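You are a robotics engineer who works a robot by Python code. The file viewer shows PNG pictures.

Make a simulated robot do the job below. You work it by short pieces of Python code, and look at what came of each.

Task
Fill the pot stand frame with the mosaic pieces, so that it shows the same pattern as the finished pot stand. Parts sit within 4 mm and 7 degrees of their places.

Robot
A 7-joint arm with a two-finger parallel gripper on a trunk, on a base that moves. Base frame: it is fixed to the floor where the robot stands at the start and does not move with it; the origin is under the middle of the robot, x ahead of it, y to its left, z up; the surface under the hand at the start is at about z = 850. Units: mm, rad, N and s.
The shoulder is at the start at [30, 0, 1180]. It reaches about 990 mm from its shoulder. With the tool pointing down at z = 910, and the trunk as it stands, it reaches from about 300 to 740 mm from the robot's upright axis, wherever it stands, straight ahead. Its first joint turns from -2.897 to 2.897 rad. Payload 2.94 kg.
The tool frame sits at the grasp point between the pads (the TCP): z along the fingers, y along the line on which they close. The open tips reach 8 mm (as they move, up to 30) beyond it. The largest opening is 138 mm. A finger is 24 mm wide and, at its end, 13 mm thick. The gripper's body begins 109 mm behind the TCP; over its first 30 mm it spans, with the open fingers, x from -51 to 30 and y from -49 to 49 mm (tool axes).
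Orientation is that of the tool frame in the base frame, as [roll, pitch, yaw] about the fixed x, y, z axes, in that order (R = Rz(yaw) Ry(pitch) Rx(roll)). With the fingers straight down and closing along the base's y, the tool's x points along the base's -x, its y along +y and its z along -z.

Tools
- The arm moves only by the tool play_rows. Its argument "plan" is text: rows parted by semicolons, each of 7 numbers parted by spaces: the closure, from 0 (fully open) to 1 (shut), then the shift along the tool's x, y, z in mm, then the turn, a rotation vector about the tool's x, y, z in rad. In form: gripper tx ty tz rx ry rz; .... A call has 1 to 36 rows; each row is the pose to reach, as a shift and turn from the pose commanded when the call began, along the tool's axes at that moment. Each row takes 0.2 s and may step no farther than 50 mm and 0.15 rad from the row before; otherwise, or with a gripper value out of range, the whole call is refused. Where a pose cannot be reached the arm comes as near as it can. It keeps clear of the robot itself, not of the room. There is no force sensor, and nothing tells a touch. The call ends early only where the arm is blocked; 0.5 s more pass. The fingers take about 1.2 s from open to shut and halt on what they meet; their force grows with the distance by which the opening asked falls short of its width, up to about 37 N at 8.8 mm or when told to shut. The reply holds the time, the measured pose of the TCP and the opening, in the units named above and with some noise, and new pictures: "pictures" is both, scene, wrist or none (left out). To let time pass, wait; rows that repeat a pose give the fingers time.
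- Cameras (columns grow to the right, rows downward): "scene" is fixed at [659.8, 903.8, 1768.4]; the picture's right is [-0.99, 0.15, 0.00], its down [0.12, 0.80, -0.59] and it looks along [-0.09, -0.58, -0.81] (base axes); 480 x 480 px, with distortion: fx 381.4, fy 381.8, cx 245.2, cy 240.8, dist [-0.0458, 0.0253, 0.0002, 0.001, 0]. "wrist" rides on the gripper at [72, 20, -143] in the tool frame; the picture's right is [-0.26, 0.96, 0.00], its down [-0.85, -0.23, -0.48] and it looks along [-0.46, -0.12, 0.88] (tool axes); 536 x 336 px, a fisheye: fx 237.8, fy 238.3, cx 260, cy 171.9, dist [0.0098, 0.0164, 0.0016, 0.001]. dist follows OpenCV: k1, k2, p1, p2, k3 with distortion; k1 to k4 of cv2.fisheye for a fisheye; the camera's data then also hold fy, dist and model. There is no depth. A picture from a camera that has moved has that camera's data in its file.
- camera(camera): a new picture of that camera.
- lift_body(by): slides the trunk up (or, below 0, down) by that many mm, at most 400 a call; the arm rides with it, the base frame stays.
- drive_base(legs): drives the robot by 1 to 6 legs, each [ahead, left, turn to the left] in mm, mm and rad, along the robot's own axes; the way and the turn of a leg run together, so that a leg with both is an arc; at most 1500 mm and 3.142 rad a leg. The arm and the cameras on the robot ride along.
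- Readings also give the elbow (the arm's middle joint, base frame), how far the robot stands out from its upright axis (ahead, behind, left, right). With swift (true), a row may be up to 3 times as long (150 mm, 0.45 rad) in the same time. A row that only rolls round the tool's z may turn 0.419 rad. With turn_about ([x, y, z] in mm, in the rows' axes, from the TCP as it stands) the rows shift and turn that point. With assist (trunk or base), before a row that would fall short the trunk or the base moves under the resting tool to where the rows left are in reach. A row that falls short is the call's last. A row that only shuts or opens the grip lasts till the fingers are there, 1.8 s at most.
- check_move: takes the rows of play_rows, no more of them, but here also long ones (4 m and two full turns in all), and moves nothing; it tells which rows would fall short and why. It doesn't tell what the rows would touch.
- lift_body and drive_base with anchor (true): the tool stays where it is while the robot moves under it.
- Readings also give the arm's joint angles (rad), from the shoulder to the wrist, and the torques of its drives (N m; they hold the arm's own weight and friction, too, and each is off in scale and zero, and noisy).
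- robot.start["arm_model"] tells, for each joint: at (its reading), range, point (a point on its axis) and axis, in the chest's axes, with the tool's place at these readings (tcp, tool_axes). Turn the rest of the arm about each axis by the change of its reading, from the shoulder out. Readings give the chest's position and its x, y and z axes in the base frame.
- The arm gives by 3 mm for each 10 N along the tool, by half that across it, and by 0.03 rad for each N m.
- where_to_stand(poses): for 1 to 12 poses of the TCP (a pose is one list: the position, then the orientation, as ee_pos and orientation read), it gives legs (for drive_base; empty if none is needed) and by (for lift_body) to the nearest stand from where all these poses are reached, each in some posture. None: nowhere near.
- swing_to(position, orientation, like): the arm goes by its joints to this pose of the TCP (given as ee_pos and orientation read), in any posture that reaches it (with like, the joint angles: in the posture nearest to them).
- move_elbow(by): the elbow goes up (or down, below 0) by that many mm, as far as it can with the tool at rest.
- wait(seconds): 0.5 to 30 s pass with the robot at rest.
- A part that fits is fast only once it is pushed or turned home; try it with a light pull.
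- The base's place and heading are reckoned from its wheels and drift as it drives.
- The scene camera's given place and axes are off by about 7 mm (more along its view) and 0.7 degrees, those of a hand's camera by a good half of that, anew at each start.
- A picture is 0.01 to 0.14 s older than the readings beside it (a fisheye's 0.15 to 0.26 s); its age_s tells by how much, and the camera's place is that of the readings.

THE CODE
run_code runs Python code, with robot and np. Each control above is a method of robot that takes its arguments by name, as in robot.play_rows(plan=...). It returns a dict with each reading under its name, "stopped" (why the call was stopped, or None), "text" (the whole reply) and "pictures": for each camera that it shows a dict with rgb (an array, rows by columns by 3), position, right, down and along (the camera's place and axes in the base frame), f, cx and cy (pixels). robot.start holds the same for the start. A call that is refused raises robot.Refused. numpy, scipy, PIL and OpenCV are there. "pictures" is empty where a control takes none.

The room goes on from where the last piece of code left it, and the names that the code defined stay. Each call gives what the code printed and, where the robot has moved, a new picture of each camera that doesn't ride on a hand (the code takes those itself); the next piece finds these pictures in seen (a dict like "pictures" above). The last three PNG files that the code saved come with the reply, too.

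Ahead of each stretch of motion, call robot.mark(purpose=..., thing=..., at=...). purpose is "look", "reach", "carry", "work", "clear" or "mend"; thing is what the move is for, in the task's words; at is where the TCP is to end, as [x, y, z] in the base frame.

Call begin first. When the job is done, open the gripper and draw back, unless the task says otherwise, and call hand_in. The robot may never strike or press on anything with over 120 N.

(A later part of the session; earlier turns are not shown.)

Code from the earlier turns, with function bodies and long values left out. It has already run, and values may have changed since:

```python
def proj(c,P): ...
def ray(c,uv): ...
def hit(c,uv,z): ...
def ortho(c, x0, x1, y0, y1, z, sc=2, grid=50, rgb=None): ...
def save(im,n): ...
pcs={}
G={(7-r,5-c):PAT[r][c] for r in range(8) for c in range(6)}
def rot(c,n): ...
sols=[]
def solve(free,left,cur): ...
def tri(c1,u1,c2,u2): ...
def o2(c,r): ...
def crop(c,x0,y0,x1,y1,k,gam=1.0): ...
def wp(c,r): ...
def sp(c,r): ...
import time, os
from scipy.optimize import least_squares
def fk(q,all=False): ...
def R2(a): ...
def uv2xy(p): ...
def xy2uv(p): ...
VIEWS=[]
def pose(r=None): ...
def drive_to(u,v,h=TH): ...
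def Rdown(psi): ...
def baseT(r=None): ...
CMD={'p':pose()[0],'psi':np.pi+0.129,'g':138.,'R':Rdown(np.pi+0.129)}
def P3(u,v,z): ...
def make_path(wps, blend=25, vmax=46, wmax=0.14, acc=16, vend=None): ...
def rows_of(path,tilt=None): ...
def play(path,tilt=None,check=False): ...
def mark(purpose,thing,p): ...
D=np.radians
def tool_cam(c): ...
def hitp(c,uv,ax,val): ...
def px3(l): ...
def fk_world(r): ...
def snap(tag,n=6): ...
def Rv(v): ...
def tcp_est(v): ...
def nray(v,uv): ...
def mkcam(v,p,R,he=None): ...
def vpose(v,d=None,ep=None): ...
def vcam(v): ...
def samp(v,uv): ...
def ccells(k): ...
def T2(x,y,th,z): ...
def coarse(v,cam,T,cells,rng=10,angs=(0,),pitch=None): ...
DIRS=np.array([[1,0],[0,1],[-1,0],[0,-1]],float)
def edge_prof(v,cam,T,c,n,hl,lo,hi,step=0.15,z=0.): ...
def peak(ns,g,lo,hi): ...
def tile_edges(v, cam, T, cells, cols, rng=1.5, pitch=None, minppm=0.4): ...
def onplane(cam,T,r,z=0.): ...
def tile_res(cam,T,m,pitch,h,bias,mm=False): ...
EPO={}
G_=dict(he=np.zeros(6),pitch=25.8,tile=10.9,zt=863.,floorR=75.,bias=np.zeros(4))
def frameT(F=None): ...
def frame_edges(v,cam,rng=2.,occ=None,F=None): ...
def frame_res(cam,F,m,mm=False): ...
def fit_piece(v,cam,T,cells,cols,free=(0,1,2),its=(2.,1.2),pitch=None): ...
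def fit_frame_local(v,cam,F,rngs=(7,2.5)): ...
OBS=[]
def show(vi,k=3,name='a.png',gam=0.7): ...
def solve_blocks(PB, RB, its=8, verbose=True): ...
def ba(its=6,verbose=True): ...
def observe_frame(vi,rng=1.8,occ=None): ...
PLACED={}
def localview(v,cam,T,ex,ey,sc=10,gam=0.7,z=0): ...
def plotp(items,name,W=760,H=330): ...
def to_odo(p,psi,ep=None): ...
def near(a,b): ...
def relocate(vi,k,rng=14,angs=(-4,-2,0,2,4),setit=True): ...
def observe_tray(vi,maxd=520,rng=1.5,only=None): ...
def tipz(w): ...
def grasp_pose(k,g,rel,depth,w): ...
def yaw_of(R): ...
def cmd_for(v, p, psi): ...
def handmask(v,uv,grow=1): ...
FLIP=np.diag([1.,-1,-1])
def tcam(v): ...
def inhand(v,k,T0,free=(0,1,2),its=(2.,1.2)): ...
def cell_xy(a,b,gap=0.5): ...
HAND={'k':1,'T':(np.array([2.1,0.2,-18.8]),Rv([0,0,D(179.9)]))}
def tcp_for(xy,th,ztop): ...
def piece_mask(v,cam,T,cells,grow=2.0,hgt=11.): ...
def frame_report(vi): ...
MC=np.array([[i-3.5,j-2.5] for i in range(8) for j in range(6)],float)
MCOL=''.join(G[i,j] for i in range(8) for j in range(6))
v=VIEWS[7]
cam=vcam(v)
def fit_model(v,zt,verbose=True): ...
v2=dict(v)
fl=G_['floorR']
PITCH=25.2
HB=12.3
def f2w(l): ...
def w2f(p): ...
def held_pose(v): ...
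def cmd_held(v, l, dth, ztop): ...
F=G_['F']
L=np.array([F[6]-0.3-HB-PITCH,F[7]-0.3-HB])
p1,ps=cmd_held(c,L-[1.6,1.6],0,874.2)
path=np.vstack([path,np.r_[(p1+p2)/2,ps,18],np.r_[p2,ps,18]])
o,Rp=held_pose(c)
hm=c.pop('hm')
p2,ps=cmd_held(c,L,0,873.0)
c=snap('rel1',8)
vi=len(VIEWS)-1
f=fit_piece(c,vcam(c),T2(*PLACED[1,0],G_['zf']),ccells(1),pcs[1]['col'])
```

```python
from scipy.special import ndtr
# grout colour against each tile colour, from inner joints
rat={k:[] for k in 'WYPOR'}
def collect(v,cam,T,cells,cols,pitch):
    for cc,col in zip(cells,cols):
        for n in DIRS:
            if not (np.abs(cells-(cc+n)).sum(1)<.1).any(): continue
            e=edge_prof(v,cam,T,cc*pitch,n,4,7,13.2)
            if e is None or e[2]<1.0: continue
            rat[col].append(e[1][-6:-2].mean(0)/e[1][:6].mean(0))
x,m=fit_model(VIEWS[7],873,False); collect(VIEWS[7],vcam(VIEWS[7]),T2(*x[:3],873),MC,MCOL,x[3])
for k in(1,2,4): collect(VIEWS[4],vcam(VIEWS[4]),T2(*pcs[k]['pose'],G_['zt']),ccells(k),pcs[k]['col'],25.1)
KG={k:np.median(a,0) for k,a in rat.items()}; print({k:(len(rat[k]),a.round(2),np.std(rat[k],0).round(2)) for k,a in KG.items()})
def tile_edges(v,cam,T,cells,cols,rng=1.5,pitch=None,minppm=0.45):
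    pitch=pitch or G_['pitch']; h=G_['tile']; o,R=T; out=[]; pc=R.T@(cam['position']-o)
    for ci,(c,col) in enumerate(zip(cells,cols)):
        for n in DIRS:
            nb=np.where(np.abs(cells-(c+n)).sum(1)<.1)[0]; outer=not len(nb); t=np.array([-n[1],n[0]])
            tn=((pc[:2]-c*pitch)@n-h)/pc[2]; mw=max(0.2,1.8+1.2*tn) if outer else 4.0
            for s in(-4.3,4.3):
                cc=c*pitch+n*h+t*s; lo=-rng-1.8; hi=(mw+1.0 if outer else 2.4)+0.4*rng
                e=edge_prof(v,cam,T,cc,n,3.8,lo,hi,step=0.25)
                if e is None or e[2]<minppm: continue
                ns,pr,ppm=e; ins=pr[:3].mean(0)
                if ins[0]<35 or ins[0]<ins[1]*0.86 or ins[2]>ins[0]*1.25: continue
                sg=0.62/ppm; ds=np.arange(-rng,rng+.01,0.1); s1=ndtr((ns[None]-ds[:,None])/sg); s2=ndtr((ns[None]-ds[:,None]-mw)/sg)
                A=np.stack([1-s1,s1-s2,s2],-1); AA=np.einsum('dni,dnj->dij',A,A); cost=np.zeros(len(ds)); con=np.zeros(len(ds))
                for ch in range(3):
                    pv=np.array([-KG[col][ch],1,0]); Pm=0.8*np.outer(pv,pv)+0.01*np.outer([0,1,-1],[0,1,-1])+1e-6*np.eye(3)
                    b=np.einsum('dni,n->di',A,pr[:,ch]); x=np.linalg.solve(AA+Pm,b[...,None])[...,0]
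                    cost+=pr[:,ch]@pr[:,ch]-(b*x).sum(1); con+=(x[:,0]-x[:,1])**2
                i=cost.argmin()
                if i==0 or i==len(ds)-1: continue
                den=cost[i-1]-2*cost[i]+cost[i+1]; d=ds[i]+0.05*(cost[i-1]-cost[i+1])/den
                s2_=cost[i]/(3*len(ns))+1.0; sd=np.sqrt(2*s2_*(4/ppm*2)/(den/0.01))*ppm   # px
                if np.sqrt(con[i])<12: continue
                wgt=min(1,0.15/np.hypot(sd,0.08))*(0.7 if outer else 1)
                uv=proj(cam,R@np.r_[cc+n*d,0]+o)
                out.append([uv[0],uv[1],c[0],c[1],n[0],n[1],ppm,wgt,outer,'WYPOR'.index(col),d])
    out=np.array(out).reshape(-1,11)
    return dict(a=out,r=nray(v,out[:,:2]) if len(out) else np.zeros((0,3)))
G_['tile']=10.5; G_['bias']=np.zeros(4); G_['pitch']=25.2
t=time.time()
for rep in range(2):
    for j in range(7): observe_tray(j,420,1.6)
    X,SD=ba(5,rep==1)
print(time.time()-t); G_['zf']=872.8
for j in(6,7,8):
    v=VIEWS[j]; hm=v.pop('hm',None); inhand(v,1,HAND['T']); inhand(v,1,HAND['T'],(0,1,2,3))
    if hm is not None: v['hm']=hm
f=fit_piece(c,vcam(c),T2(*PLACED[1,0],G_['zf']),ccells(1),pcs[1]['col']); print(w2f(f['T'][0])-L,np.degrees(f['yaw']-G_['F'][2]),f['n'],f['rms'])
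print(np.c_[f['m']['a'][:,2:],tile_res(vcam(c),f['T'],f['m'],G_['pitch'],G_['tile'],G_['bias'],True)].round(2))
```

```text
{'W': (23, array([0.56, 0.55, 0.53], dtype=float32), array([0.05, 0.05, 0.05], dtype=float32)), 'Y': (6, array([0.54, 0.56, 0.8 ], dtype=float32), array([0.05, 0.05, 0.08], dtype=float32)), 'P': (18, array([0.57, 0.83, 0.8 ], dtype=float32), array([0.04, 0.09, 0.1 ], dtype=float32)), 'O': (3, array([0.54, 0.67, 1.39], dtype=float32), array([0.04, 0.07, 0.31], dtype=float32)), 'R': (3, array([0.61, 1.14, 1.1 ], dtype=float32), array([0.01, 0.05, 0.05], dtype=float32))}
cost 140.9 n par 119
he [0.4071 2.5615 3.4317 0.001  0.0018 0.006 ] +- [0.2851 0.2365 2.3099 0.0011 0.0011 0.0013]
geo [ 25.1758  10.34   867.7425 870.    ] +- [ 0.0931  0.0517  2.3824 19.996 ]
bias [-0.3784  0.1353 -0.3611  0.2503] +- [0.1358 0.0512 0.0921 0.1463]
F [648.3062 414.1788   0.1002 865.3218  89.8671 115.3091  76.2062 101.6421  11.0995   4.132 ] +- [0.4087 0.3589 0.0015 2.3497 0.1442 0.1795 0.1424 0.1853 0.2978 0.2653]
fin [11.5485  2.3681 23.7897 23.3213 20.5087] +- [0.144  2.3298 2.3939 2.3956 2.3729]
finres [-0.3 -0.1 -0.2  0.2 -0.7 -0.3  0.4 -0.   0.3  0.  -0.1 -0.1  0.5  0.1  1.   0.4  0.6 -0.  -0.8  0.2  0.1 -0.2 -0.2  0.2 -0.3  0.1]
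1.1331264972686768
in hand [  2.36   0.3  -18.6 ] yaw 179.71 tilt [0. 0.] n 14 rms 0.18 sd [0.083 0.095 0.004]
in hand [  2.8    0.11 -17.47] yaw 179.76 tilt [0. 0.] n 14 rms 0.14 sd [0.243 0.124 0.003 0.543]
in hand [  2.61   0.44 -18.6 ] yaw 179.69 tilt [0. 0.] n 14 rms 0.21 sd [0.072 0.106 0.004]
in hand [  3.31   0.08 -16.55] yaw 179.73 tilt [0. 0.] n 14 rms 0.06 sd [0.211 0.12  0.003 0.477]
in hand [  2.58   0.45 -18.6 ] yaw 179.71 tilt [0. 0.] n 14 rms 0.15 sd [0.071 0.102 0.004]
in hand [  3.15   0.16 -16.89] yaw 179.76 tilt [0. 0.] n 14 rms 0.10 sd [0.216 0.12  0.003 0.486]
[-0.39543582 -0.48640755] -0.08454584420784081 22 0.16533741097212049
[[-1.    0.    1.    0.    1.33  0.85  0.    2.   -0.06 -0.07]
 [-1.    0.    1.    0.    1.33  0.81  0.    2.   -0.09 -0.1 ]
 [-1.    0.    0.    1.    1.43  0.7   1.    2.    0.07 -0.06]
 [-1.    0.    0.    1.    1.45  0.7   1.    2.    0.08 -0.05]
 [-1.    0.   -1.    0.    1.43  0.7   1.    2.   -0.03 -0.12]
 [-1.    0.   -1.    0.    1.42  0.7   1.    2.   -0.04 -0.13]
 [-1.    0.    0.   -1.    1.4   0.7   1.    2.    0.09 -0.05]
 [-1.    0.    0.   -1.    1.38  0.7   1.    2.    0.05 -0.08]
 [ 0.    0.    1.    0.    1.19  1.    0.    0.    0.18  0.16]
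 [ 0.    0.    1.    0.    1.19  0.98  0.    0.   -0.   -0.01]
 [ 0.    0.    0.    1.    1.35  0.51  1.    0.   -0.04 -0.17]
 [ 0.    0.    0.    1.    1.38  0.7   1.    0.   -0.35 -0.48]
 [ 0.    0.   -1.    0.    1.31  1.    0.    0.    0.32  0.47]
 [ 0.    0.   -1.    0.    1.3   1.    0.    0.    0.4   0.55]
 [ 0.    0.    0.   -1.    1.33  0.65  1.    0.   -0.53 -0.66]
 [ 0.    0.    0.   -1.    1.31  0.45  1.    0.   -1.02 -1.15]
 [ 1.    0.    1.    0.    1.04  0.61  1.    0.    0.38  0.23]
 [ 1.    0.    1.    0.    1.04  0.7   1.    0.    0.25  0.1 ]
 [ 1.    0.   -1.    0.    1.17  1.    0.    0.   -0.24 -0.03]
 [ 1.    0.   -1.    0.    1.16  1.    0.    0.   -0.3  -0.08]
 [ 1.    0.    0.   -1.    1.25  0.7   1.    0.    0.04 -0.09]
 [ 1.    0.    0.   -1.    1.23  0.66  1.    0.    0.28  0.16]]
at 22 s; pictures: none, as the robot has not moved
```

```python
PLACED[1,0]=np.r_[f['T'][0][:2],f['yaw']]
cam=vcam(VIEWS[7]); P=hit(cam,px3([[20,780],[250,745],[480,712],[760,655],[1010,600],[1300,520],[1580,420]]),G_['F'][3]-11.1)
print('ledge foot (frame coords)',w2f(P).round(1).tolist()); print(xy2uv(P[:,:2]).round(1).tolist())
cam=vcam(VIEWS[4]); P=hit(cam,px3([[20,688],[380,640],[650,610],[900,568],[1200,517],[1580,432]]),G_['F'][3]-11.1); print(xy2uv(P[:,:2]).round(1).tolist())
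# ledge top edge: line fit from two views
cam7=vcam(VIEWS[7]); 
for z in(975,985,995):
    print(z,xy2uv(hit(cam,px3([[100,880],[650,922],[950,900],[1300,835]]),z)[:,:2])[:,0].round(1),xy2uv(hit(vcam(VIEWS[2]),px3([[1200,828],[1420,690],[1560,595]]),z)[:,:2])[:,0].round(1))
SOL={k:[(5-j,i) for i,j in o] for k,o in sols[0].items()}
TG={}
for k,o in SOL.items():
    o=np.array(o,float); X=o-o.mean(0); H=ccells(k).T@X; th=np.arctan2(H[0,1]-H[1,0],H[0,0]+H[1,1]); assert np.abs(ccells(k)@R2(th).T-X).max()<1e-6
    TG[k]=dict(ab=o,th=th)
# bring unseen pieces from the scene estimate into the hand camera's frame
good=[2,3,4,5,6,7,101]; A=np.array([np.r_[pcs[k]['xy'].mean(0),1] for k in good]); 
from scipy.optimize import least_squares
s=least_squares(lambda x:((A[:,:2]-[650,0])@R2(x[2]).T*(1+x[3])+x[:2]+[650,0]-np.array([pcs[k]['pose'][:2] for k in good])).ravel(),np.zeros(4)); print(s.x,np.abs(s.fun).max())
for k in range(8,19):
    if k!=10: pcs[k]['pose'][:2]=(pcs[k]['xy'].mean(0)-[650,0])@R2(s.x[2]).T*(1+s.x[3])+s.x[:2]+[650,0]
for k in range(2,19):
    tl=np.array([F[6]-12.6-(5-TG[k]['ab'][:,0].mean())*25.2,F[7]-12.6-(7-TG[k]['ab'][:,1].mean())*25.2]); tu=xy2uv(f2w(tl)); pu=xy2uv(pcs[k]['pose'][:2])
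    rot_=np.degrees(near(F[2]+TG[k]['th']-pcs[k]['pose'][2],0))
    print(k,pcs[k]['col'],'pick',pu.round(),'v0<=',round(pu[1]+np.sqrt(693**2-(pu[0]-116)**2)),'place',tu.round(),'v0>=',round(tu[1]-np.sqrt(693**2-(tu[0]-116)**2)),'turn',round(rot_),SOL[k])
```

```text
ledge foot (frame coords) [[123.8, -522.9], [113.1, -198.2], [112.8, -53.5], [110.7, 60.1], [112.2, 146.0], [113.3, 262.0], [110.4, 441.3]]
[[804.6, -200.4], [803.8, 124.4], [807.9, 269.1], [809.3, 382.7], [813.4, 468.5], [818.1, 584.4], [820.8, 763.7]]
[[797.1, -554.9], [798.9, -220.0], [804.3, -106.8], [805.3, -22.1], [809.5, 86.3], [813.6, 317.6]]
975 [801.4 800.  804.5 817.3] [802.2 801.4 809.7]
985 [784.4 783.2 787.1 798.1] [783.8 783.  790.8]
995 [767.4 766.3 769.6 778.9] [765.4 764.7 771.8]
[-8.48185247 11.96885308 -0.01554225 -0.02110719] 0.49094513172224197
2 PP pick [688. -32.] v0<= 359 place [735. 326.] v0>= 15 turn -162 [(4, 3), (4, 4)]
3 OWR pick [611. -16.] v0<= 470 place [751. 296.] v0>= 19 turn -117 [(4, 2), (5, 2), (5, 3)]
4 WPY pick [ 684. -128.] v0<= 269 place [750. 254.] v0>= -26 turn 141 [(4, 1), (5, 1), (5, 0)]
5 WPR pick [ 599. -131.] v0<= 365 place [636. 392.] v0>= -66 turn -178 [(0, 5), (0, 6), (0, 7)]
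6 WWW pick [ 491. -108.] v0<= 474 place [737. 389.] v0>= 82 turn -40 [(5, 6), (4, 6), (3, 6)]
7 OPW pick [ 663. -236.] v0<= 190 place [683. 264.] v0>= -134 turn 36 [(2, 2), (2, 1), (2, 0)]
8 WYP pick [ 530. -201.] v0<= 355 place [652. 349.] v0>= -90 turn -20 [(1, 5), (1, 4), (0, 4)]
9 WRP pick [ 571. -292.] v0<= 230 place [642. 308.] v0>= -143 turn -161 [(0, 2), (0, 3), (1, 3)]
10 PR pick [ 646. -335.] v0<= 111 place [711. 352.] v0>= -4 turn 75 [(3, 5), (3, 4)]
11 OR pick [ 501. -324.] v0<= 252 place [720. 238.] v0>= -102 turn 90 [(3, 0), (4, 0)]
12 WYO pick [ 727. -363.] v0<= -35 place [693. 323.] v0>= -61 turn -120 [(3, 3), (2, 3), (2, 4)]
13 OPY pick [ 602. -417.] v0<= 77 place [753. 355.] v0>= 82 turn -104 [(5, 4), (5, 5), (4, 5)]
14 RYW pick [ 487. -432.] v0<= 154 place [671. 408.] v0>= -8 turn -4 [(2, 7), (1, 7), (1, 6)]
15 PW pick [ 683. -439.] v0<= -41 place [686. 378.] v0>= -16 turn -15 [(2, 6), (2, 5)]
16 PWR pick [ 724. -478.] v0<= -146 place [658. 265.] v0>= -167 turn 179 [(1, 0), (1, 1), (1, 2)]
17 YW pick [ 543. -468.] v0<= 77 place [709. 276.] v0>= -83 turn 170 [(3, 1), (3, 2)]
18 PO pick [ 467. -514.] v0<= 83 place [632. 253.] v0>= -209 turn 80 [(0, 1), (0, 0)]
at 22 s; pictures: none, as the robot has not moved
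```

```python
src4=r'''
NAMES={'W':'white','P':'pink','R':'red','Y':'yellow','O':'orange'}
def nm(k):
    c=pcs[k]['cells']; sh='domino' if len(c)==2 else('bar' if not c[:,1].any() else 'corner piece')
    return 'mosaic piece (%s %s)'%('-'.join(NAMES[x] for x in pcs[k]['col']),sh)
PL={}   # placed pieces in frame coordinates: a, b, yaw
def plT(k,l=None):
    l=PL[k] if l is None else l; return T2(*f2w(l[:2]),G_['F'][2]+l[2],G_['zf'])
def localize(v,hand=None,wide=False,verbose=True):
    # the view's pose against the frame, then the placed pieces
    vpose(v); e=EPO[v['ep']]; sg=np.array([3,3,.5,.0014,.0014,.006])*(np.array([4,4,1,1,1,3]) if wide else 1)
    hm=np.ones((336,536),np.uint8) if hand is None else piece_mask(v,tcam(v),hand['T'],ccells(hand['k']),hgt=12.)
    for rg in((7,3,1.5) if wide else (3,1.5)):
        cam=vcam(v); m_=hm.copy()
        for k in PL: m_&=piece_mask(v,cam,plT(k),ccells(k),grow=1.5,hgt=8.)
        v['hm']=m_; m=frame_edges(v,cam,rg)
        if rg>4: kk=m['a'][:,4]<=1; m=dict(a=m['a'][kk],r=m['r'][kk])
        s=least_squares(lambda d:np.r_[frame_res(mkcam(v,*vpose(v,d)),G_['F'],m)/0.25,d/sg],v['d'],loss='cauchy' if rg<4 else 'soft_l1',f_scale=2,x_scale=[1,1,1,.003,.003,.003]); v['d']=s.x
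    cam=vcam(v); r=frame_res(cam,G_['F'],m,True); v['fm']=m
    if verbose: print('frame n',[int((m['a'][:,2:4]==n).all(1).sum()) for n in DIRS],'rms %.2f'%(1.48*np.median(np.abs(r))),'d',v['d'][:3].round(2),(v['d'][3:]*1000).round(1))
    v['hm']=hm; v['pl']={}
    for k in PL:
        T=plT(k)
        if np.linalg.norm((T[0]-cam['position'])[:2])>190: continue
        f=fit_piece(v,cam,T,ccells(k),pcs[k]['col'],its=(2.,1.2))
        if f is None or f['n']<8: continue
        l=np.r_[w2f(f['T'][0]),near(f['yaw']-G_['F'][2],PL[k][2])]; v['pl'][k]=(l,f)
        d=l-PL[k]; ok=f['sd'][:2].max()<0.16 and f['sd'][2]<0.011 and f['rms']<0.4
        if verbose and (np.abs(d[:2]).max()>0.35 or abs(d[2])>0.012 or verbose>1): print('  p%d moved'%k,d[:2].round(2),'%.2f deg'%np.degrees(d[2]),'n',f['n'],'rms %.2f'%f['rms'],f['sd'].round(3),'' if ok else 'ignored')
        if ok: PL[k]=l if (np.abs(d[:2]).max()>0.6 or abs(d[2])>0.02) else PL[k]+0.6*d
    v.pop('hm')
def fit_hand(v,verbose=True):
    k=HAND['k']; o,R=HAND['T']; z0=HAND['z0']; cam=tcam(v); ya0=HAND['yaw0']; v.pop('hm',None)
    x=np.r_[o,near(yaw_of(R),ya0)]
    for rg in(2.,1.2):
        m=tile_edges(v,cam,T2(x[0],x[1],x[3],x[2]),ccells(k),pcs[k]['col'],rg)
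        fn=lambda x:np.r_[tile_res(cam,T2(x[0],x[1],x[3],x[2]),m,G_['pitch'],G_['tile'],G_['bias'])/0.2,(x[2]-z0)/0.45,(x[3]-ya0)/0.008,(x[1]-HAND['y0'])/0.3]
        s=least_squares(fn,x,loss='soft_l1',x_scale=[1,1,1,.02]); x=s.x
    HAND['T']=T2(x[0],x[1],x[3],x[2]); r=tile_res(cam,HAND['T'],m,G_['pitch'],G_['tile'],G_['bias'],True)
    if verbose: print('in hand',x[:3].round(2),'dy %.2f dz %.2f dyaw %.2f'%(x[1]-HAND['y0'],x[2]-z0,np.degrees(x[3]-ya0)),'n',len(r),'rms %.2f'%(1.48*np.median(np.abs(r))))
    return len(r),1.48*np.median(np.abs(r))
def play_long(path,**kw):
    if len(path)>36: play(path[:len(path)//2]); return play(path[len(path)//2:],**kw)
    return play(path,**kw)
def go_pick(k,g,rel,wg,wo,depth=5.3,hov=17,lift=True,psi=None,zc=918):
    GR.update(k=k,g=np.array(g,float),rel=rel,wg=wg,wo=wo,depth=depth)
    p,ps=grasp_pose(k,g,rel,depth,wg)
    if psi is not None: ps=near(ps,psi)
    pc,psc=to_odo(p+[0,0,hov],ps); wps=[]; bl=[]
    if lift: wps.append((np.r_[CMD['p'][:2],zc],CMD['psi'],CMD['g'])); bl.append(14)
    dv=pc[:2]-CMD['p'][:2]; dv=dv/np.linalg.norm(dv)
    wps+=[(np.r_[pc[:2]-dv*25,zc],psc,wo),(pc,psc,wo)]; bl.append(25)
    path=make_path(wps,blend=bl,vend=10)
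    t=play(path[:36],check=True)
    if 'every row' not in t: print(t); raise RuntimeError('reach')
    mark('reach',nm(k),to_odo(p,ps)[0]); play_long(path)
    return look_pick()
def look_pick(rng=8):
    k=GR['k']; v=snap('hover%d'%k,8); vi=len(VIEWS)-1
    f=relocate(vi,k,rng,(-4,-2,0,2,4)); GR['v']=v; GR['fit']=f
    save(localview(v,vcam(v),T2(*pcs[k]['pose'],G_['zt']),62,62,6),'pick.png'); return f
def grasp(sq=7.):
    k=GR['k']; v=GR['v']; p,ps=grasp_pose(k,GR['g'],GR['rel'],GR['depth'],GR['wg']); pc,psc=cmd_for(v,p,ps); pc[2]+=GR.get('dz',0)
    d=pc-CMD['p']; print('corr',d.round(1),'%.1f deg'%np.degrees(psc-CMD['psi']))
    mark('reach',nm(k),pc)
    big=np.linalg.norm(d[:2])>2 or abs(psc-CMD['psi'])>0.03
    path=make_path([(pc+[0,0,9],psc,GR['wo']),(pc,psc,GR['wo'])] if big else [(pc,psc,GR['wo'])],blend=4,acc=8,vend=5)
    path=np.vstack([path,path[-1],np.r_[pc,psc,GR['wg']-sq]]); r=play(path)
    c=snap('grip%d'%k,8); pcs[k]['taken']=len(VIEWS)-1; pa,Ra=vpose(c)
    Rh=Rv([0,0,-GR['rel']]); o=-Rh@np.r_[GR['g'],0]; o[2]=G_['zt']-pa[2]
    HAND.clear(); HAND.update(k=k,T=(o,Rh),z0=o[2],y0=o[1]+Y0,yaw0=-GR['rel'],w=GR['wg'])
    n,rms=fit_hand(c); print('depth %.1f'%(tipz(GR['wg'])+HAND['T'][0][2]),'w',r['gripper_width'])
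    save(localview(c,tcam(c),HAND['T'],50,50,7),'grip.png')
    assert abs(r['gripper_width']-GR['wg'])<2.2 and n>=6 and rms<0.45
def carry(l,off=(-1.6,-1.6),psi=None,zh=13.,zc=925,lift=True):
    k=HAND['k']; p,ps=tcp_for(f2w(np.array(l[:2])+off),G_['F'][2]+l[2],G_['zf']+zh)
    if psi is not None: ps=near(ps,psi)
    pc,psc=to_odo(p,ps); dv=pc[:2]-CMD['p'][:2]; dv=dv/np.linalg.norm(dv); g=CMD['g']
    wps=([(np.r_[CMD['p'][:2],zc],CMD['psi'],g)] if lift else [])+[(np.r_[pc[:2]-dv*20,zc],psc,g),(pc,psc,g)]
    path=make_path(wps,blend=[20,25][-len(wps)+1:],vend=10)
    t=play(path[:36],check=True)
    if 'every row' not in t: print(t); raise RuntimeError('reach')
    mark('carry',nm(k),pc-[0,0,zh]); play_long(path)
    return look_place()
def look_place(wide=False):
    v=snap('over%d'%HAND['k'],8); fit_hand(v); localize(v,HAND,wide); o,Rp=held_pose(v); GR['v']=v
    print('held at',w2f(o).round(2),'z %.1f'%(o[2]-G_['zf']),'yaw %.2f'%np.degrees(near(yaw_of(Rp)-G_['F'][2]-TG[HAND['k']]['th'],0)),'w',v['w']); return v
def frameview(v,name='frame.png',sc=5.5,c=(0,0),ex=96,ey=122):
    T=(np.r_[f2w(c),G_['zf']],Rv([0,0,G_['F'][2]])); save(localview(v,vcam(v),T,ex,ey,sc),name)
'''
exec(src4)
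GR={}; Y0=0.2; G_['zf']=872.8
PL[1]=np.r_[w2f(PLACED[1,0][:2]),PLACED[1,0][2]-G_['F'][2]]; print(PL)
t4=mkcam(VIEWS[4],np.zeros(3),np.eye(3)); print(hitp(t4,px3([[403,700],[1165,545],[480,578],[1068,445]]),0,13.5).round(1))
mark('clear',nm(1),CMD['p']+[0,0,25])
f=go_pick(6,(0,0),-np.pi/2,75,83)
```

```text
{1: array([38.08092506, 88.60225331, -0.0014756 ])}
[[ 13.5 -61.2 -58.9]
 [ 13.5  61.8 -61.8]
 [ 13.5 -60.2 -20.5]
 [ 13.5  60.3 -25.3]]
t 25.4 rows 17 uvz [ 490.5 -109.6  900. ] err [-0.4 -1.2 -0.9] rot [-0. -3. -0.] w 82.6 q [ 0.13  0.62 -0.43  2.07  0.47  0.55  0.01] 
piece 6 score 34 n 24 rms 0.11 shift [ 1.1  0.4 -0.1]
at 25 s; pictures: scene, pick.png
```

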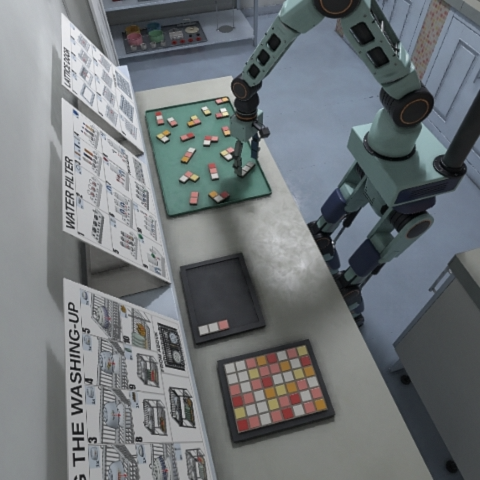

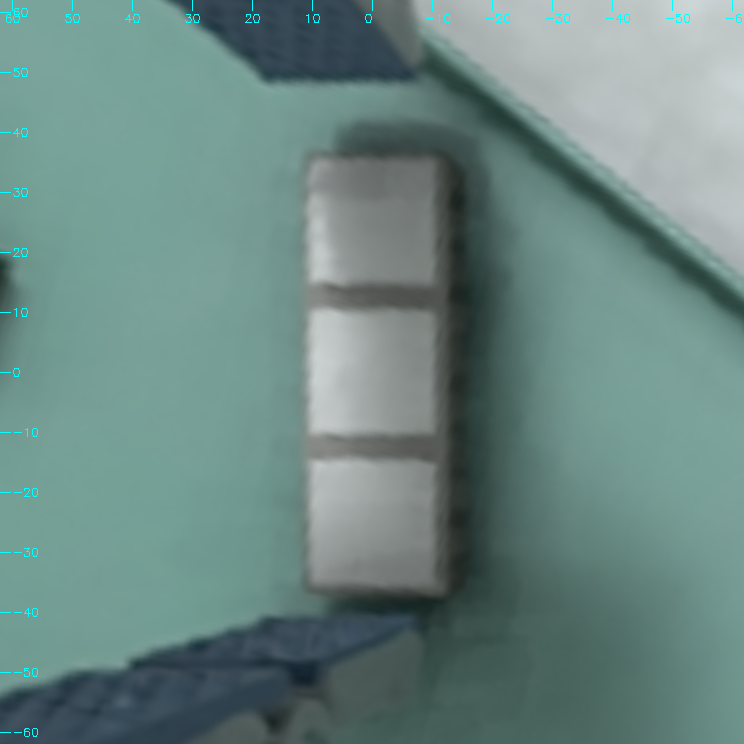

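```python
GR['g']=np.array([0,5.]); GR['wo']=82.6
grasp()
F=G_['F']
L=np.array([F[6]-0.4-HB-PITCH,PL[1][1]-2*HB-0.1+0.2,0.]); print(L)
v=carry(L)
frameview(v)
```

```text
corr [  5.3  -2.5 -16.7] -0.1 deg
t 27.1 rows 6 uvz [ 495.2 -113.2  883.7] err [-0.6 -1.7 -0.6] rot [-2. -3.  1.] w 74.6 q [ 0.15  0.67 -0.4   2.04  0.49  0.52 -0.  ] 
in hand [  5.67   0.18 -16.32] dy -0.02 dz -0.11 dyaw -0.18 n 19 rms 0.13
depth 5.2 w 74.6
[38.30622266 64.10225331  0.        ]
t 32.2 rows 23 uvz [734.  392.6 901.7] err [-1.3 -0.6 -0.4] rot [ 3. -2. -5.] w 74.6 q [-0.42  1.22  0.11  0.74 -0.11  1.18 -1.04] 
in hand [  6.23  -0.11 -16.06] dy -0.31 dz 0.15 dyaw -0.14 n 19 rms 0.24
frame n [18, 9, 19, 0] rms 0.07 d [-0.3 -0.5 -0.6] [0.8 0.7 1. ]
  p1 moved [-0.09 -0.58] -0.01 deg n 12 rms 0.08 [0.087 0.09  0.004] 
held at [35.56 61.03] z 11.9 yaw 179.88 w 74.6
at 32 s; pictures: scene, grip.png, frame.png
```

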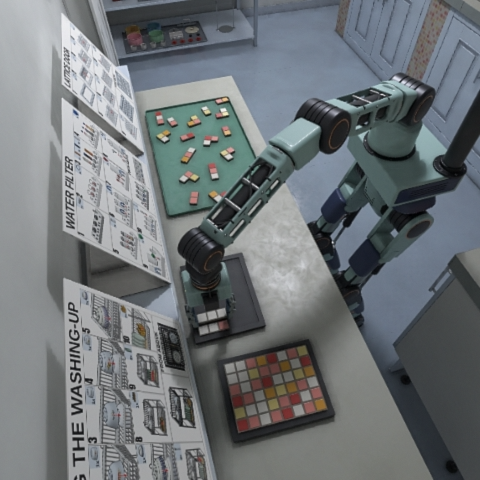

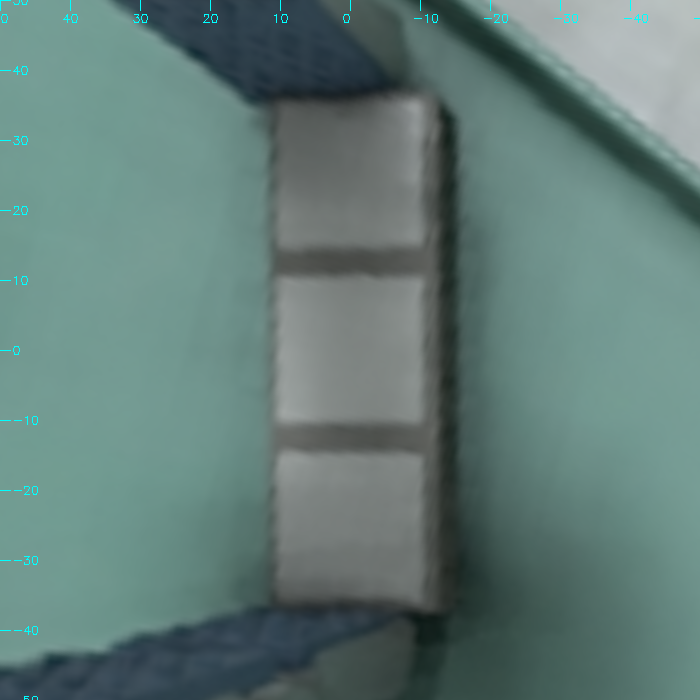

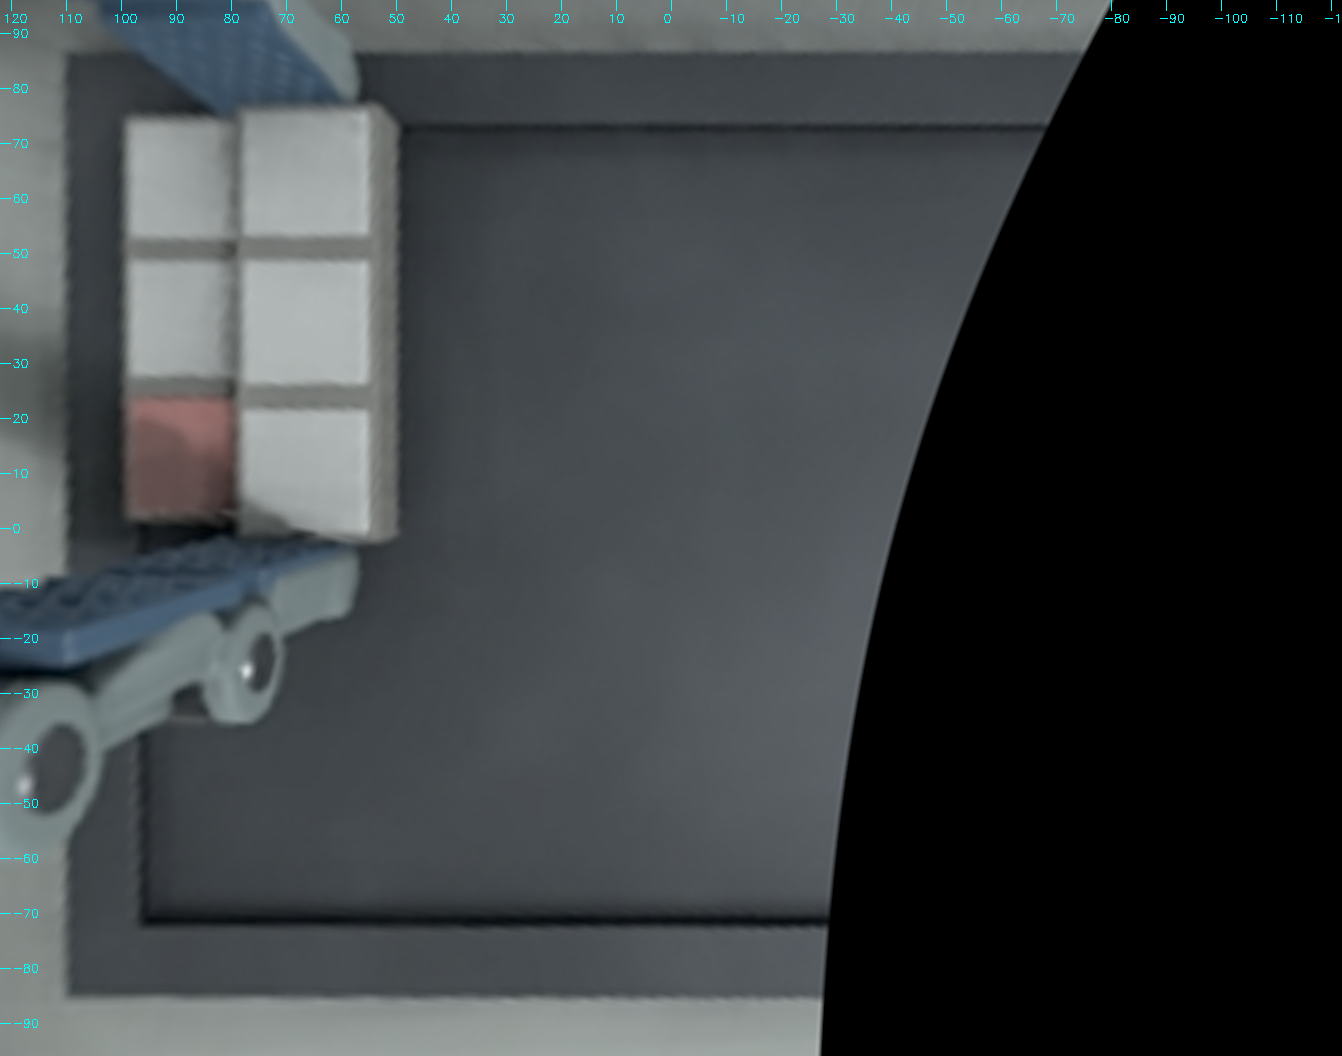

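```python
def add_obs(vi,keys,hand=None):
    v=VIEWS[vi]; OBS[:]=[o for o in OBS if not(o['vi']==vi and o['kind'] in('frame','placed'))]
    if 'fm' not in v: 
        keep=dict(PL); localize(v,hand,verbose=False); PL.update(keep)
    OBS.append(dict(vi=vi,kind='frame',m=v['fm']))
    for k,ver in keys:
        if k in v['pl']:
            l,f=v['pl'][k]; OBS.append(dict(vi=vi,kind='placed',k=k,ver=ver,m=f['m'])); PLACED.setdefault((k,ver),np.r_[f['T'][0][:2],f['yaw']])
print([(i,v['tag']) for i,v in enumerate(VIEWS)])
add_obs(9,[(1,0)]); add_obs(12,[(1,0)]); pcs[6]['taken']=11; observe_tray(10,300)
X,SD=ba(); print(w2f(PLACED[1,0][:2]),G_['zf']-G_['F'][3])
localize(v,HAND,verbose=2); print(PL)
```

```text
[(0, 'start'), (1, 's1'), (2, 'pass1b'), (3, 'hov1'), (4, 'low1'), (5, 'low1b'), (6, 'grip1'), (7, 'over1'), (8, 'set1'), (9, 'rel1'), (10, 'hover6'), (11, 'grip6'), (12, 'over6')]
cost 210.6 n par 137
he [0.5276 2.5111 3.4143 0.0008 0.0013 0.0054] +- [0.244  0.199  2.2925 0.0008 0.0009 0.001 ]
geo [ 25.147   10.3501 868.0286 872.76  ] +- [0.0576 0.036  2.3258 2.3384]
bias [-0.2728  0.1006 -0.2492  0.2285] +- [0.1091 0.0416 0.0748 0.1131]
F [648.3596 414.2931   0.1005 865.5903  89.8081 115.3066  76.1749 101.5827  11.1596   4.0867] +- [0.316  0.2952 0.0012 2.3239 0.1278 0.1685 0.1219 0.1736 0.2938 0.2638]
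fin [11.5591  2.3655 23.7884 23.3219 20.5006] +- [0.1422 2.314  2.3745 2.376  2.3556]
finres [-0.3 -0.2 -0.2  0.2 -0.7 -0.2  0.3  0.1  0.3 -0.  -0.1 -0.1  0.5  0.1  1.   0.3  0.6 -0.  -0.8  0.2  0.1 -0.2 -0.2  0.2 -0.3  0.1]
[38.10322034 88.31713198] 7.16973357170275
frame n [18, 9, 19, 0] rms 0.06 d [-0.25 -0.3  -0.48] [0.7 0.6 0.8]
  p1 moved [ 0.01 -0.02] 0.00 deg n 12 rms 0.08 [0.086 0.09  0.004] 
{1: array([38.03015144, 88.24089294, -0.00157603])}
at 32 s; pictures: none, as the robot has not moved
```

```python
def depth_now(): return tipz(HAND['w'])+HAND['T'][0][2]
def lower(l,off=(-1.6,-1.6),hang=False,zend=None,mid=None):
    v=GR['v']; l=np.array(l,float); z=G_['zf']+(depth_now()+1.0 if hang else 0.5) if zend is None else G_['zf']+zend
    GR['z']=z; g=CMD['g']
    p1,ps=cmd_held(v,l[:2]+off,l[2],z+0.5); p2,ps=cmd_held(v,l[:2],l[2],z)
    mark('carry',nm(HAND['k']),p2); d=p1-CMD['p']
    rows=[np.r_[p1[:2],CMD['p'][2]+d[2]*0.15,ps,g],np.r_[p1[:2],CMD['p'][2]+d[2]*0.5,ps,g],np.r_[p1[:2],CMD['p'][2]+d[2]*0.85,ps,g],np.r_[p1,ps,g]]
    if np.linalg.norm(off)>0.2: rows+=[np.r_[(p1+p2)/2,ps,g],np.r_[p2,ps,g]]
    play(rows); v=snap('set%d'%HAND['k'],8); T0=HAND['T']; fit_hand(v); localize(v,HAND); o,Rp=held_pose(v); GR['v']=v
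    print('held err',(w2f(o)-l[:2]).round(2),'z %.1f (aim %.1f)'%(o[2]-G_['zf'],z-G_['zf']),'yaw err %.2f'%np.degrees(near(yaw_of(Rp)-G_['F'][2]-l[2],0)),'slip',(HAND['T'][0]-T0[0]).round(2)); return v
def release(l=None,open_=7.,extra=1):
    v=GR['v']; k=HAND['k']; rows=[]; g=CMD['g']; p,ps=CMD['p'],CMD['psi']
    if l is not None:
        p,ps=cmd_held(v,l[:2],l[2],GR['z']); print('nudge',(p-CMD['p']).round(2)); rows=[np.r_[p,ps,g]]*2; l0=np.array(l,float)
    else:
        o,Rp=held_pose(v); l0=np.r_[w2f(o),yaw_of(Rp)-G_['F'][2]]
    mark('clear',nm(k),p)
    play(rows+[np.r_[p,ps,HAND['w']+open_]]*(1+extra))
    v=snap('rel%d'%k,8); l0[2]=near(l0[2],0) if abs(near(l0[2],0))<3 else near(l0[2],np.pi); PL[k]=l0.copy(); HAND.clear(); localize(v); GR['v']=v
    if k in v['pl']:
        l,f=v['pl'][k]; PL[k]=l; print('placed',k,l[:2].round(2),'%.2f deg'%np.degrees(l[2]),'vs aim',(l-l0)[:2].round(2),'%.2f'%np.degrees(l[2]-l0[2]),'n',f['n'],'rms %.2f'%f['rms'])
    else: print('NOT SEEN',k)
    frameview(v); return v
F=G_['F']; L=np.array([F[6]-0.8-37.4,F[7]-HB-24.6-0.1,np.pi]); print(L)
v=lower(L,off=(0,-2.6),hang=True); print(PL); frameview(v,c=(38,60),ex=60,ey=60,sc=9)
```

```text
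[37.97489961 64.58268741  3.14159265]
Traceback (most recent call last):
  File "code36", line 26, in <module>
    v=lower(L,off=(0,-2.6),hang=True); print(PL); frameview(v,c=(38,60),ex=60,ey=60,sc=9)
  File "code36", line 10, in lower
    play(rows); v=snap('set%d'%HAND['k'],8); T0=HAND['T']; fit_hand(v); localize(v,HAND); o,Rp=held_pose(v); GR['v']=v
    ~~~~^^^^^^
  File "code10", line 39, in play
    r=robot.play_rows(plan=plan); ST['r']=r
Refused: row 1 steps farther than a row can; nothing moved
at 32 s; pictures: scene
```

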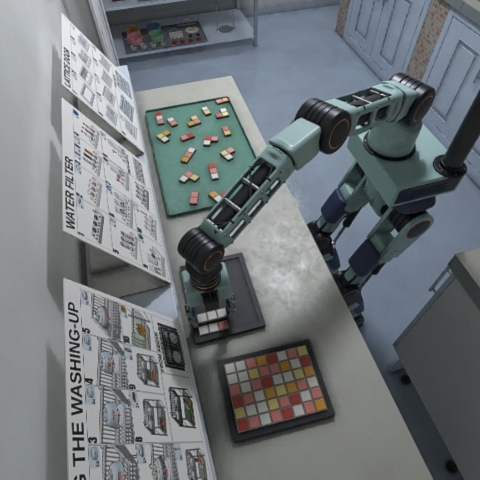

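```python
_cmd_held=cmd_held
def cmd_held(v,l,dth,ztop):
    p,ps=_cmd_held(v,l,dth,ztop); assert abs(ps-v['cmd']['psi'])<0.1 and np.linalg.norm(p-v['cmd']['p'])<45; return p,ps
TG[6]['th']=0.; L[2]=0.
v=lower(L,off=(0,-2.6),hang=True); print(PL); frameview(v,c=(38,60),ex=60,ey=60,sc=9)
```

```text
t 33.8 rows 6 uvz [737.1 395.3 895.1] err [-0.6 -1.3 -1.4] rot [ 0. -3. -2.] w 74.6 q [-0.42  1.25  0.11  0.68 -0.12  1.21 -1.05] 
in hand [  6.2   -0.13 -16.01] dy -0.33 dz 0.20 dyaw -0.02 n 20 rms 0.26
frame n [17, 8, 19, 0] rms 0.08 d [ 0.16 -0.48 -0.37] [0.9 0.2 2.6]
held err [ 0.5  -0.42] z 6.6 (aim 6.4) yaw err 0.36 slip [-0.03 -0.02  0.05]
{1: array([37.97720491, 88.44031101,  0.00161708])}
at 34 s; pictures: scene, frame.png
```

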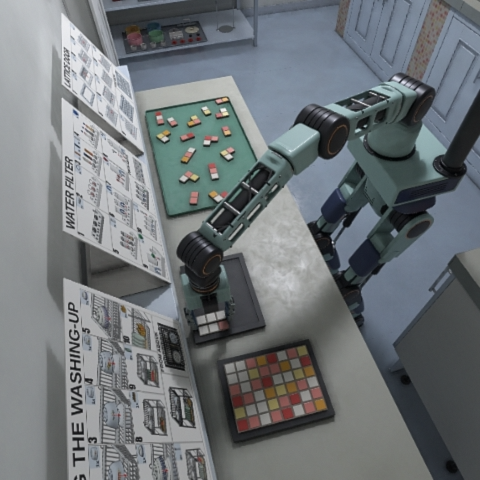

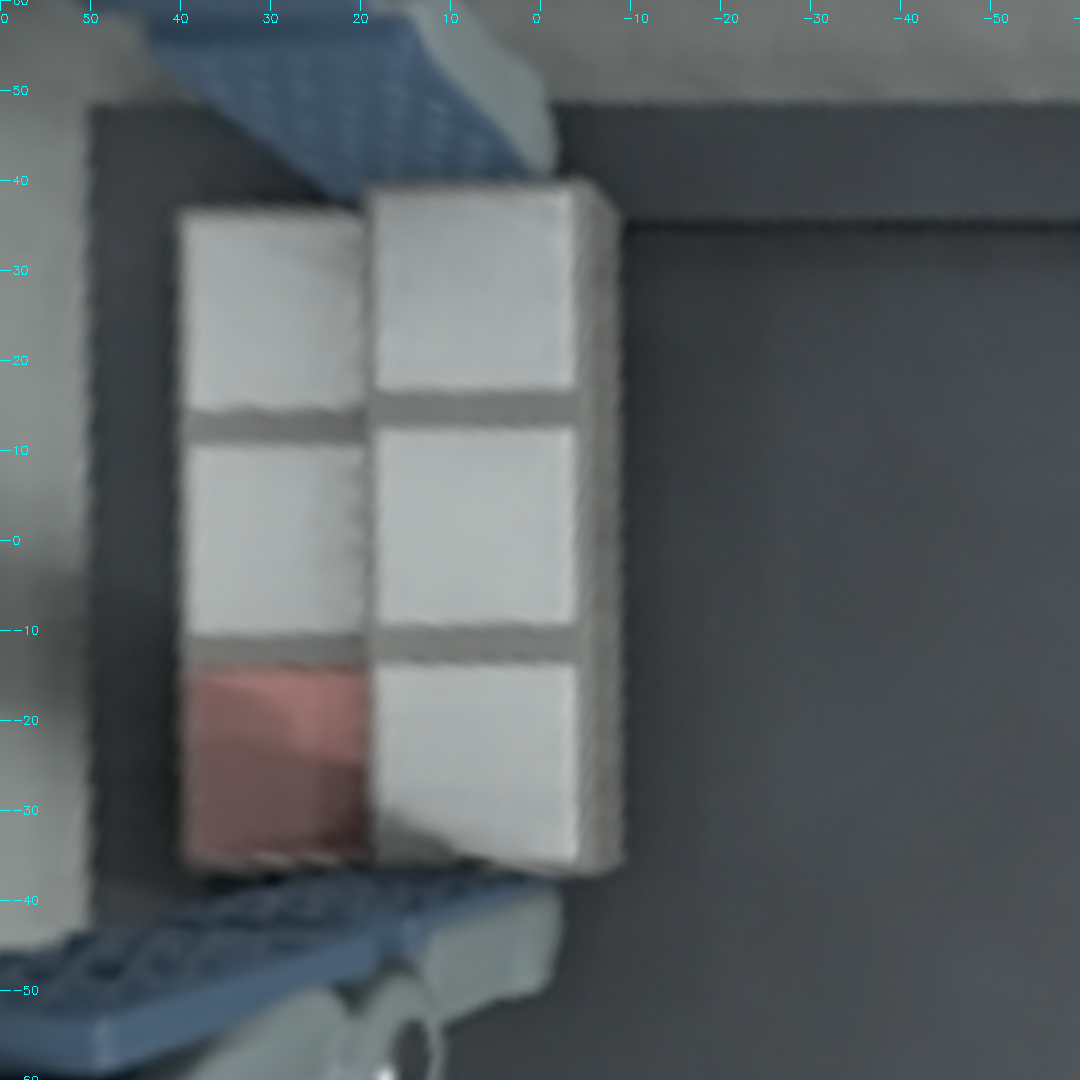

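```python
L=np.array([37.8,64.8,0.])
v=release(L); print(PL)
```

```text
nudge [-0.69  0.57 -0.2 ]
t 34.9 rows 4 uvz [736.7 397.1 894.9] err [-0.5 -0.  -1.4] rot [-2. -1. -3.] w 81.9 q [-0.43  1.26  0.11  0.68 -0.12  1.21 -1.04] 
frame n [17, 10, 19, 0] rms 0.08 d [ 0.6   0.18 -0.17] [0.6 0.5 1.9]
  p6 moved [ 0.05 -0.79] 0.01 deg n 24 rms 0.18 [0.047 0.064 0.003] 
placed 6 [37.85 64.01] 0.01 deg vs aim [ 0.05 -0.79] 0.01 n 24 rms 0.18
{1: array([37.93580693, 88.43461635,  0.00026932]), 6: array([37.85008634, 64.01152969,  0.00014636])}
at 35 s; pictures: scene, frame.png
```

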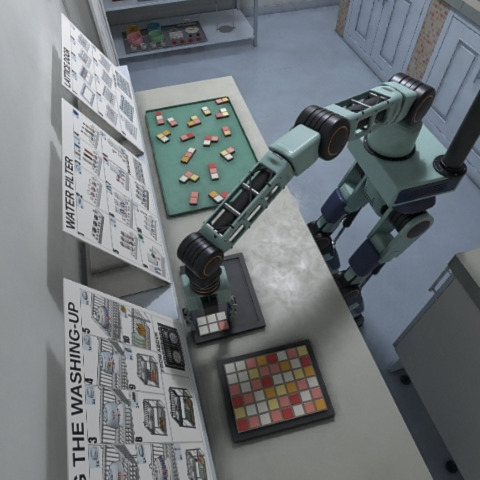

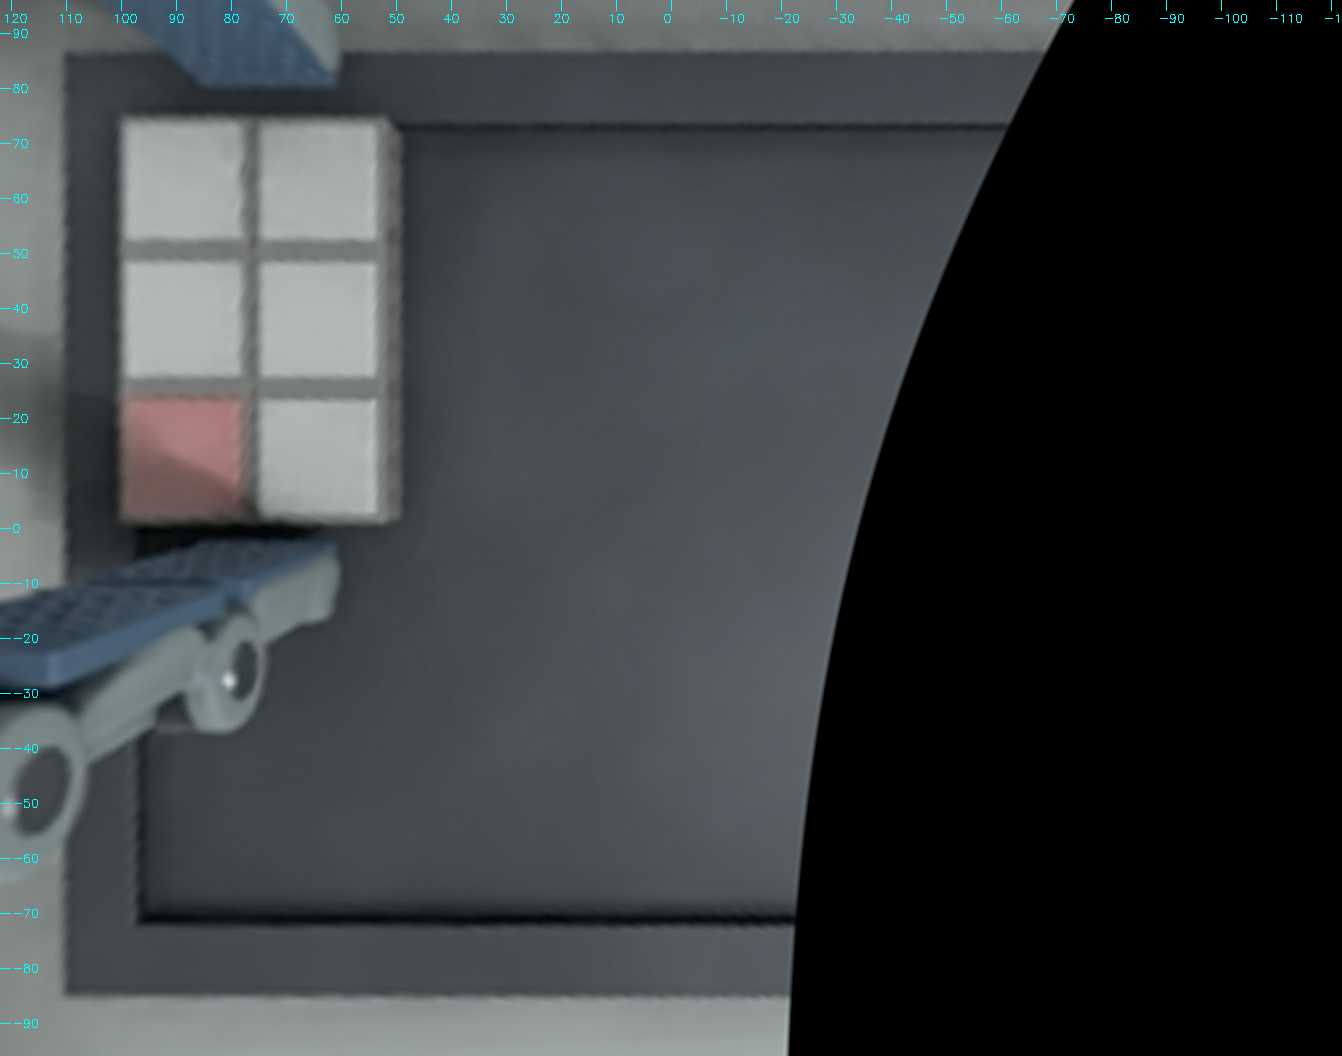

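```python
G_['zf']=872.6
for k in (8,9,11,14,13,17): relocate(10,k,7,(-3,-1.5,0,1.5,3))
def orthoc(v,x0,x1,y0,y1,z,sc):
    cam=vcam(v); return ortho(cam,x0,x1,y0,y1,z,sc)
a=orthoc(VIEWS[10],420,860,-500,130,865,2.4); save(a,'a.png')
z=865
for vi_,pts in((4,[(962,10),(1012,400),(20,657),(640,557),(950,509)]),(5,[(80,492),(400,368),(860,262)])): print(hit(vcam(VIEWS[vi_]),px3(pts),z)[:,:2].round(1).tolist())
```

```text
piece 8 score 69 n 24 rms 0.25 shift [ 0.  -0.   0.2]
9 not found
11 not found
14 not found
13 not found
17 not found
[[638.0, 102.4], [742.2, 114.2], [828.4, -389.7], [784.2, 2.9], [775.3, 96.9]]
[[456.7, 78.9], [630.7, 103.4], [757.5, 118.6]]
at 35 s; pictures: a.png
```

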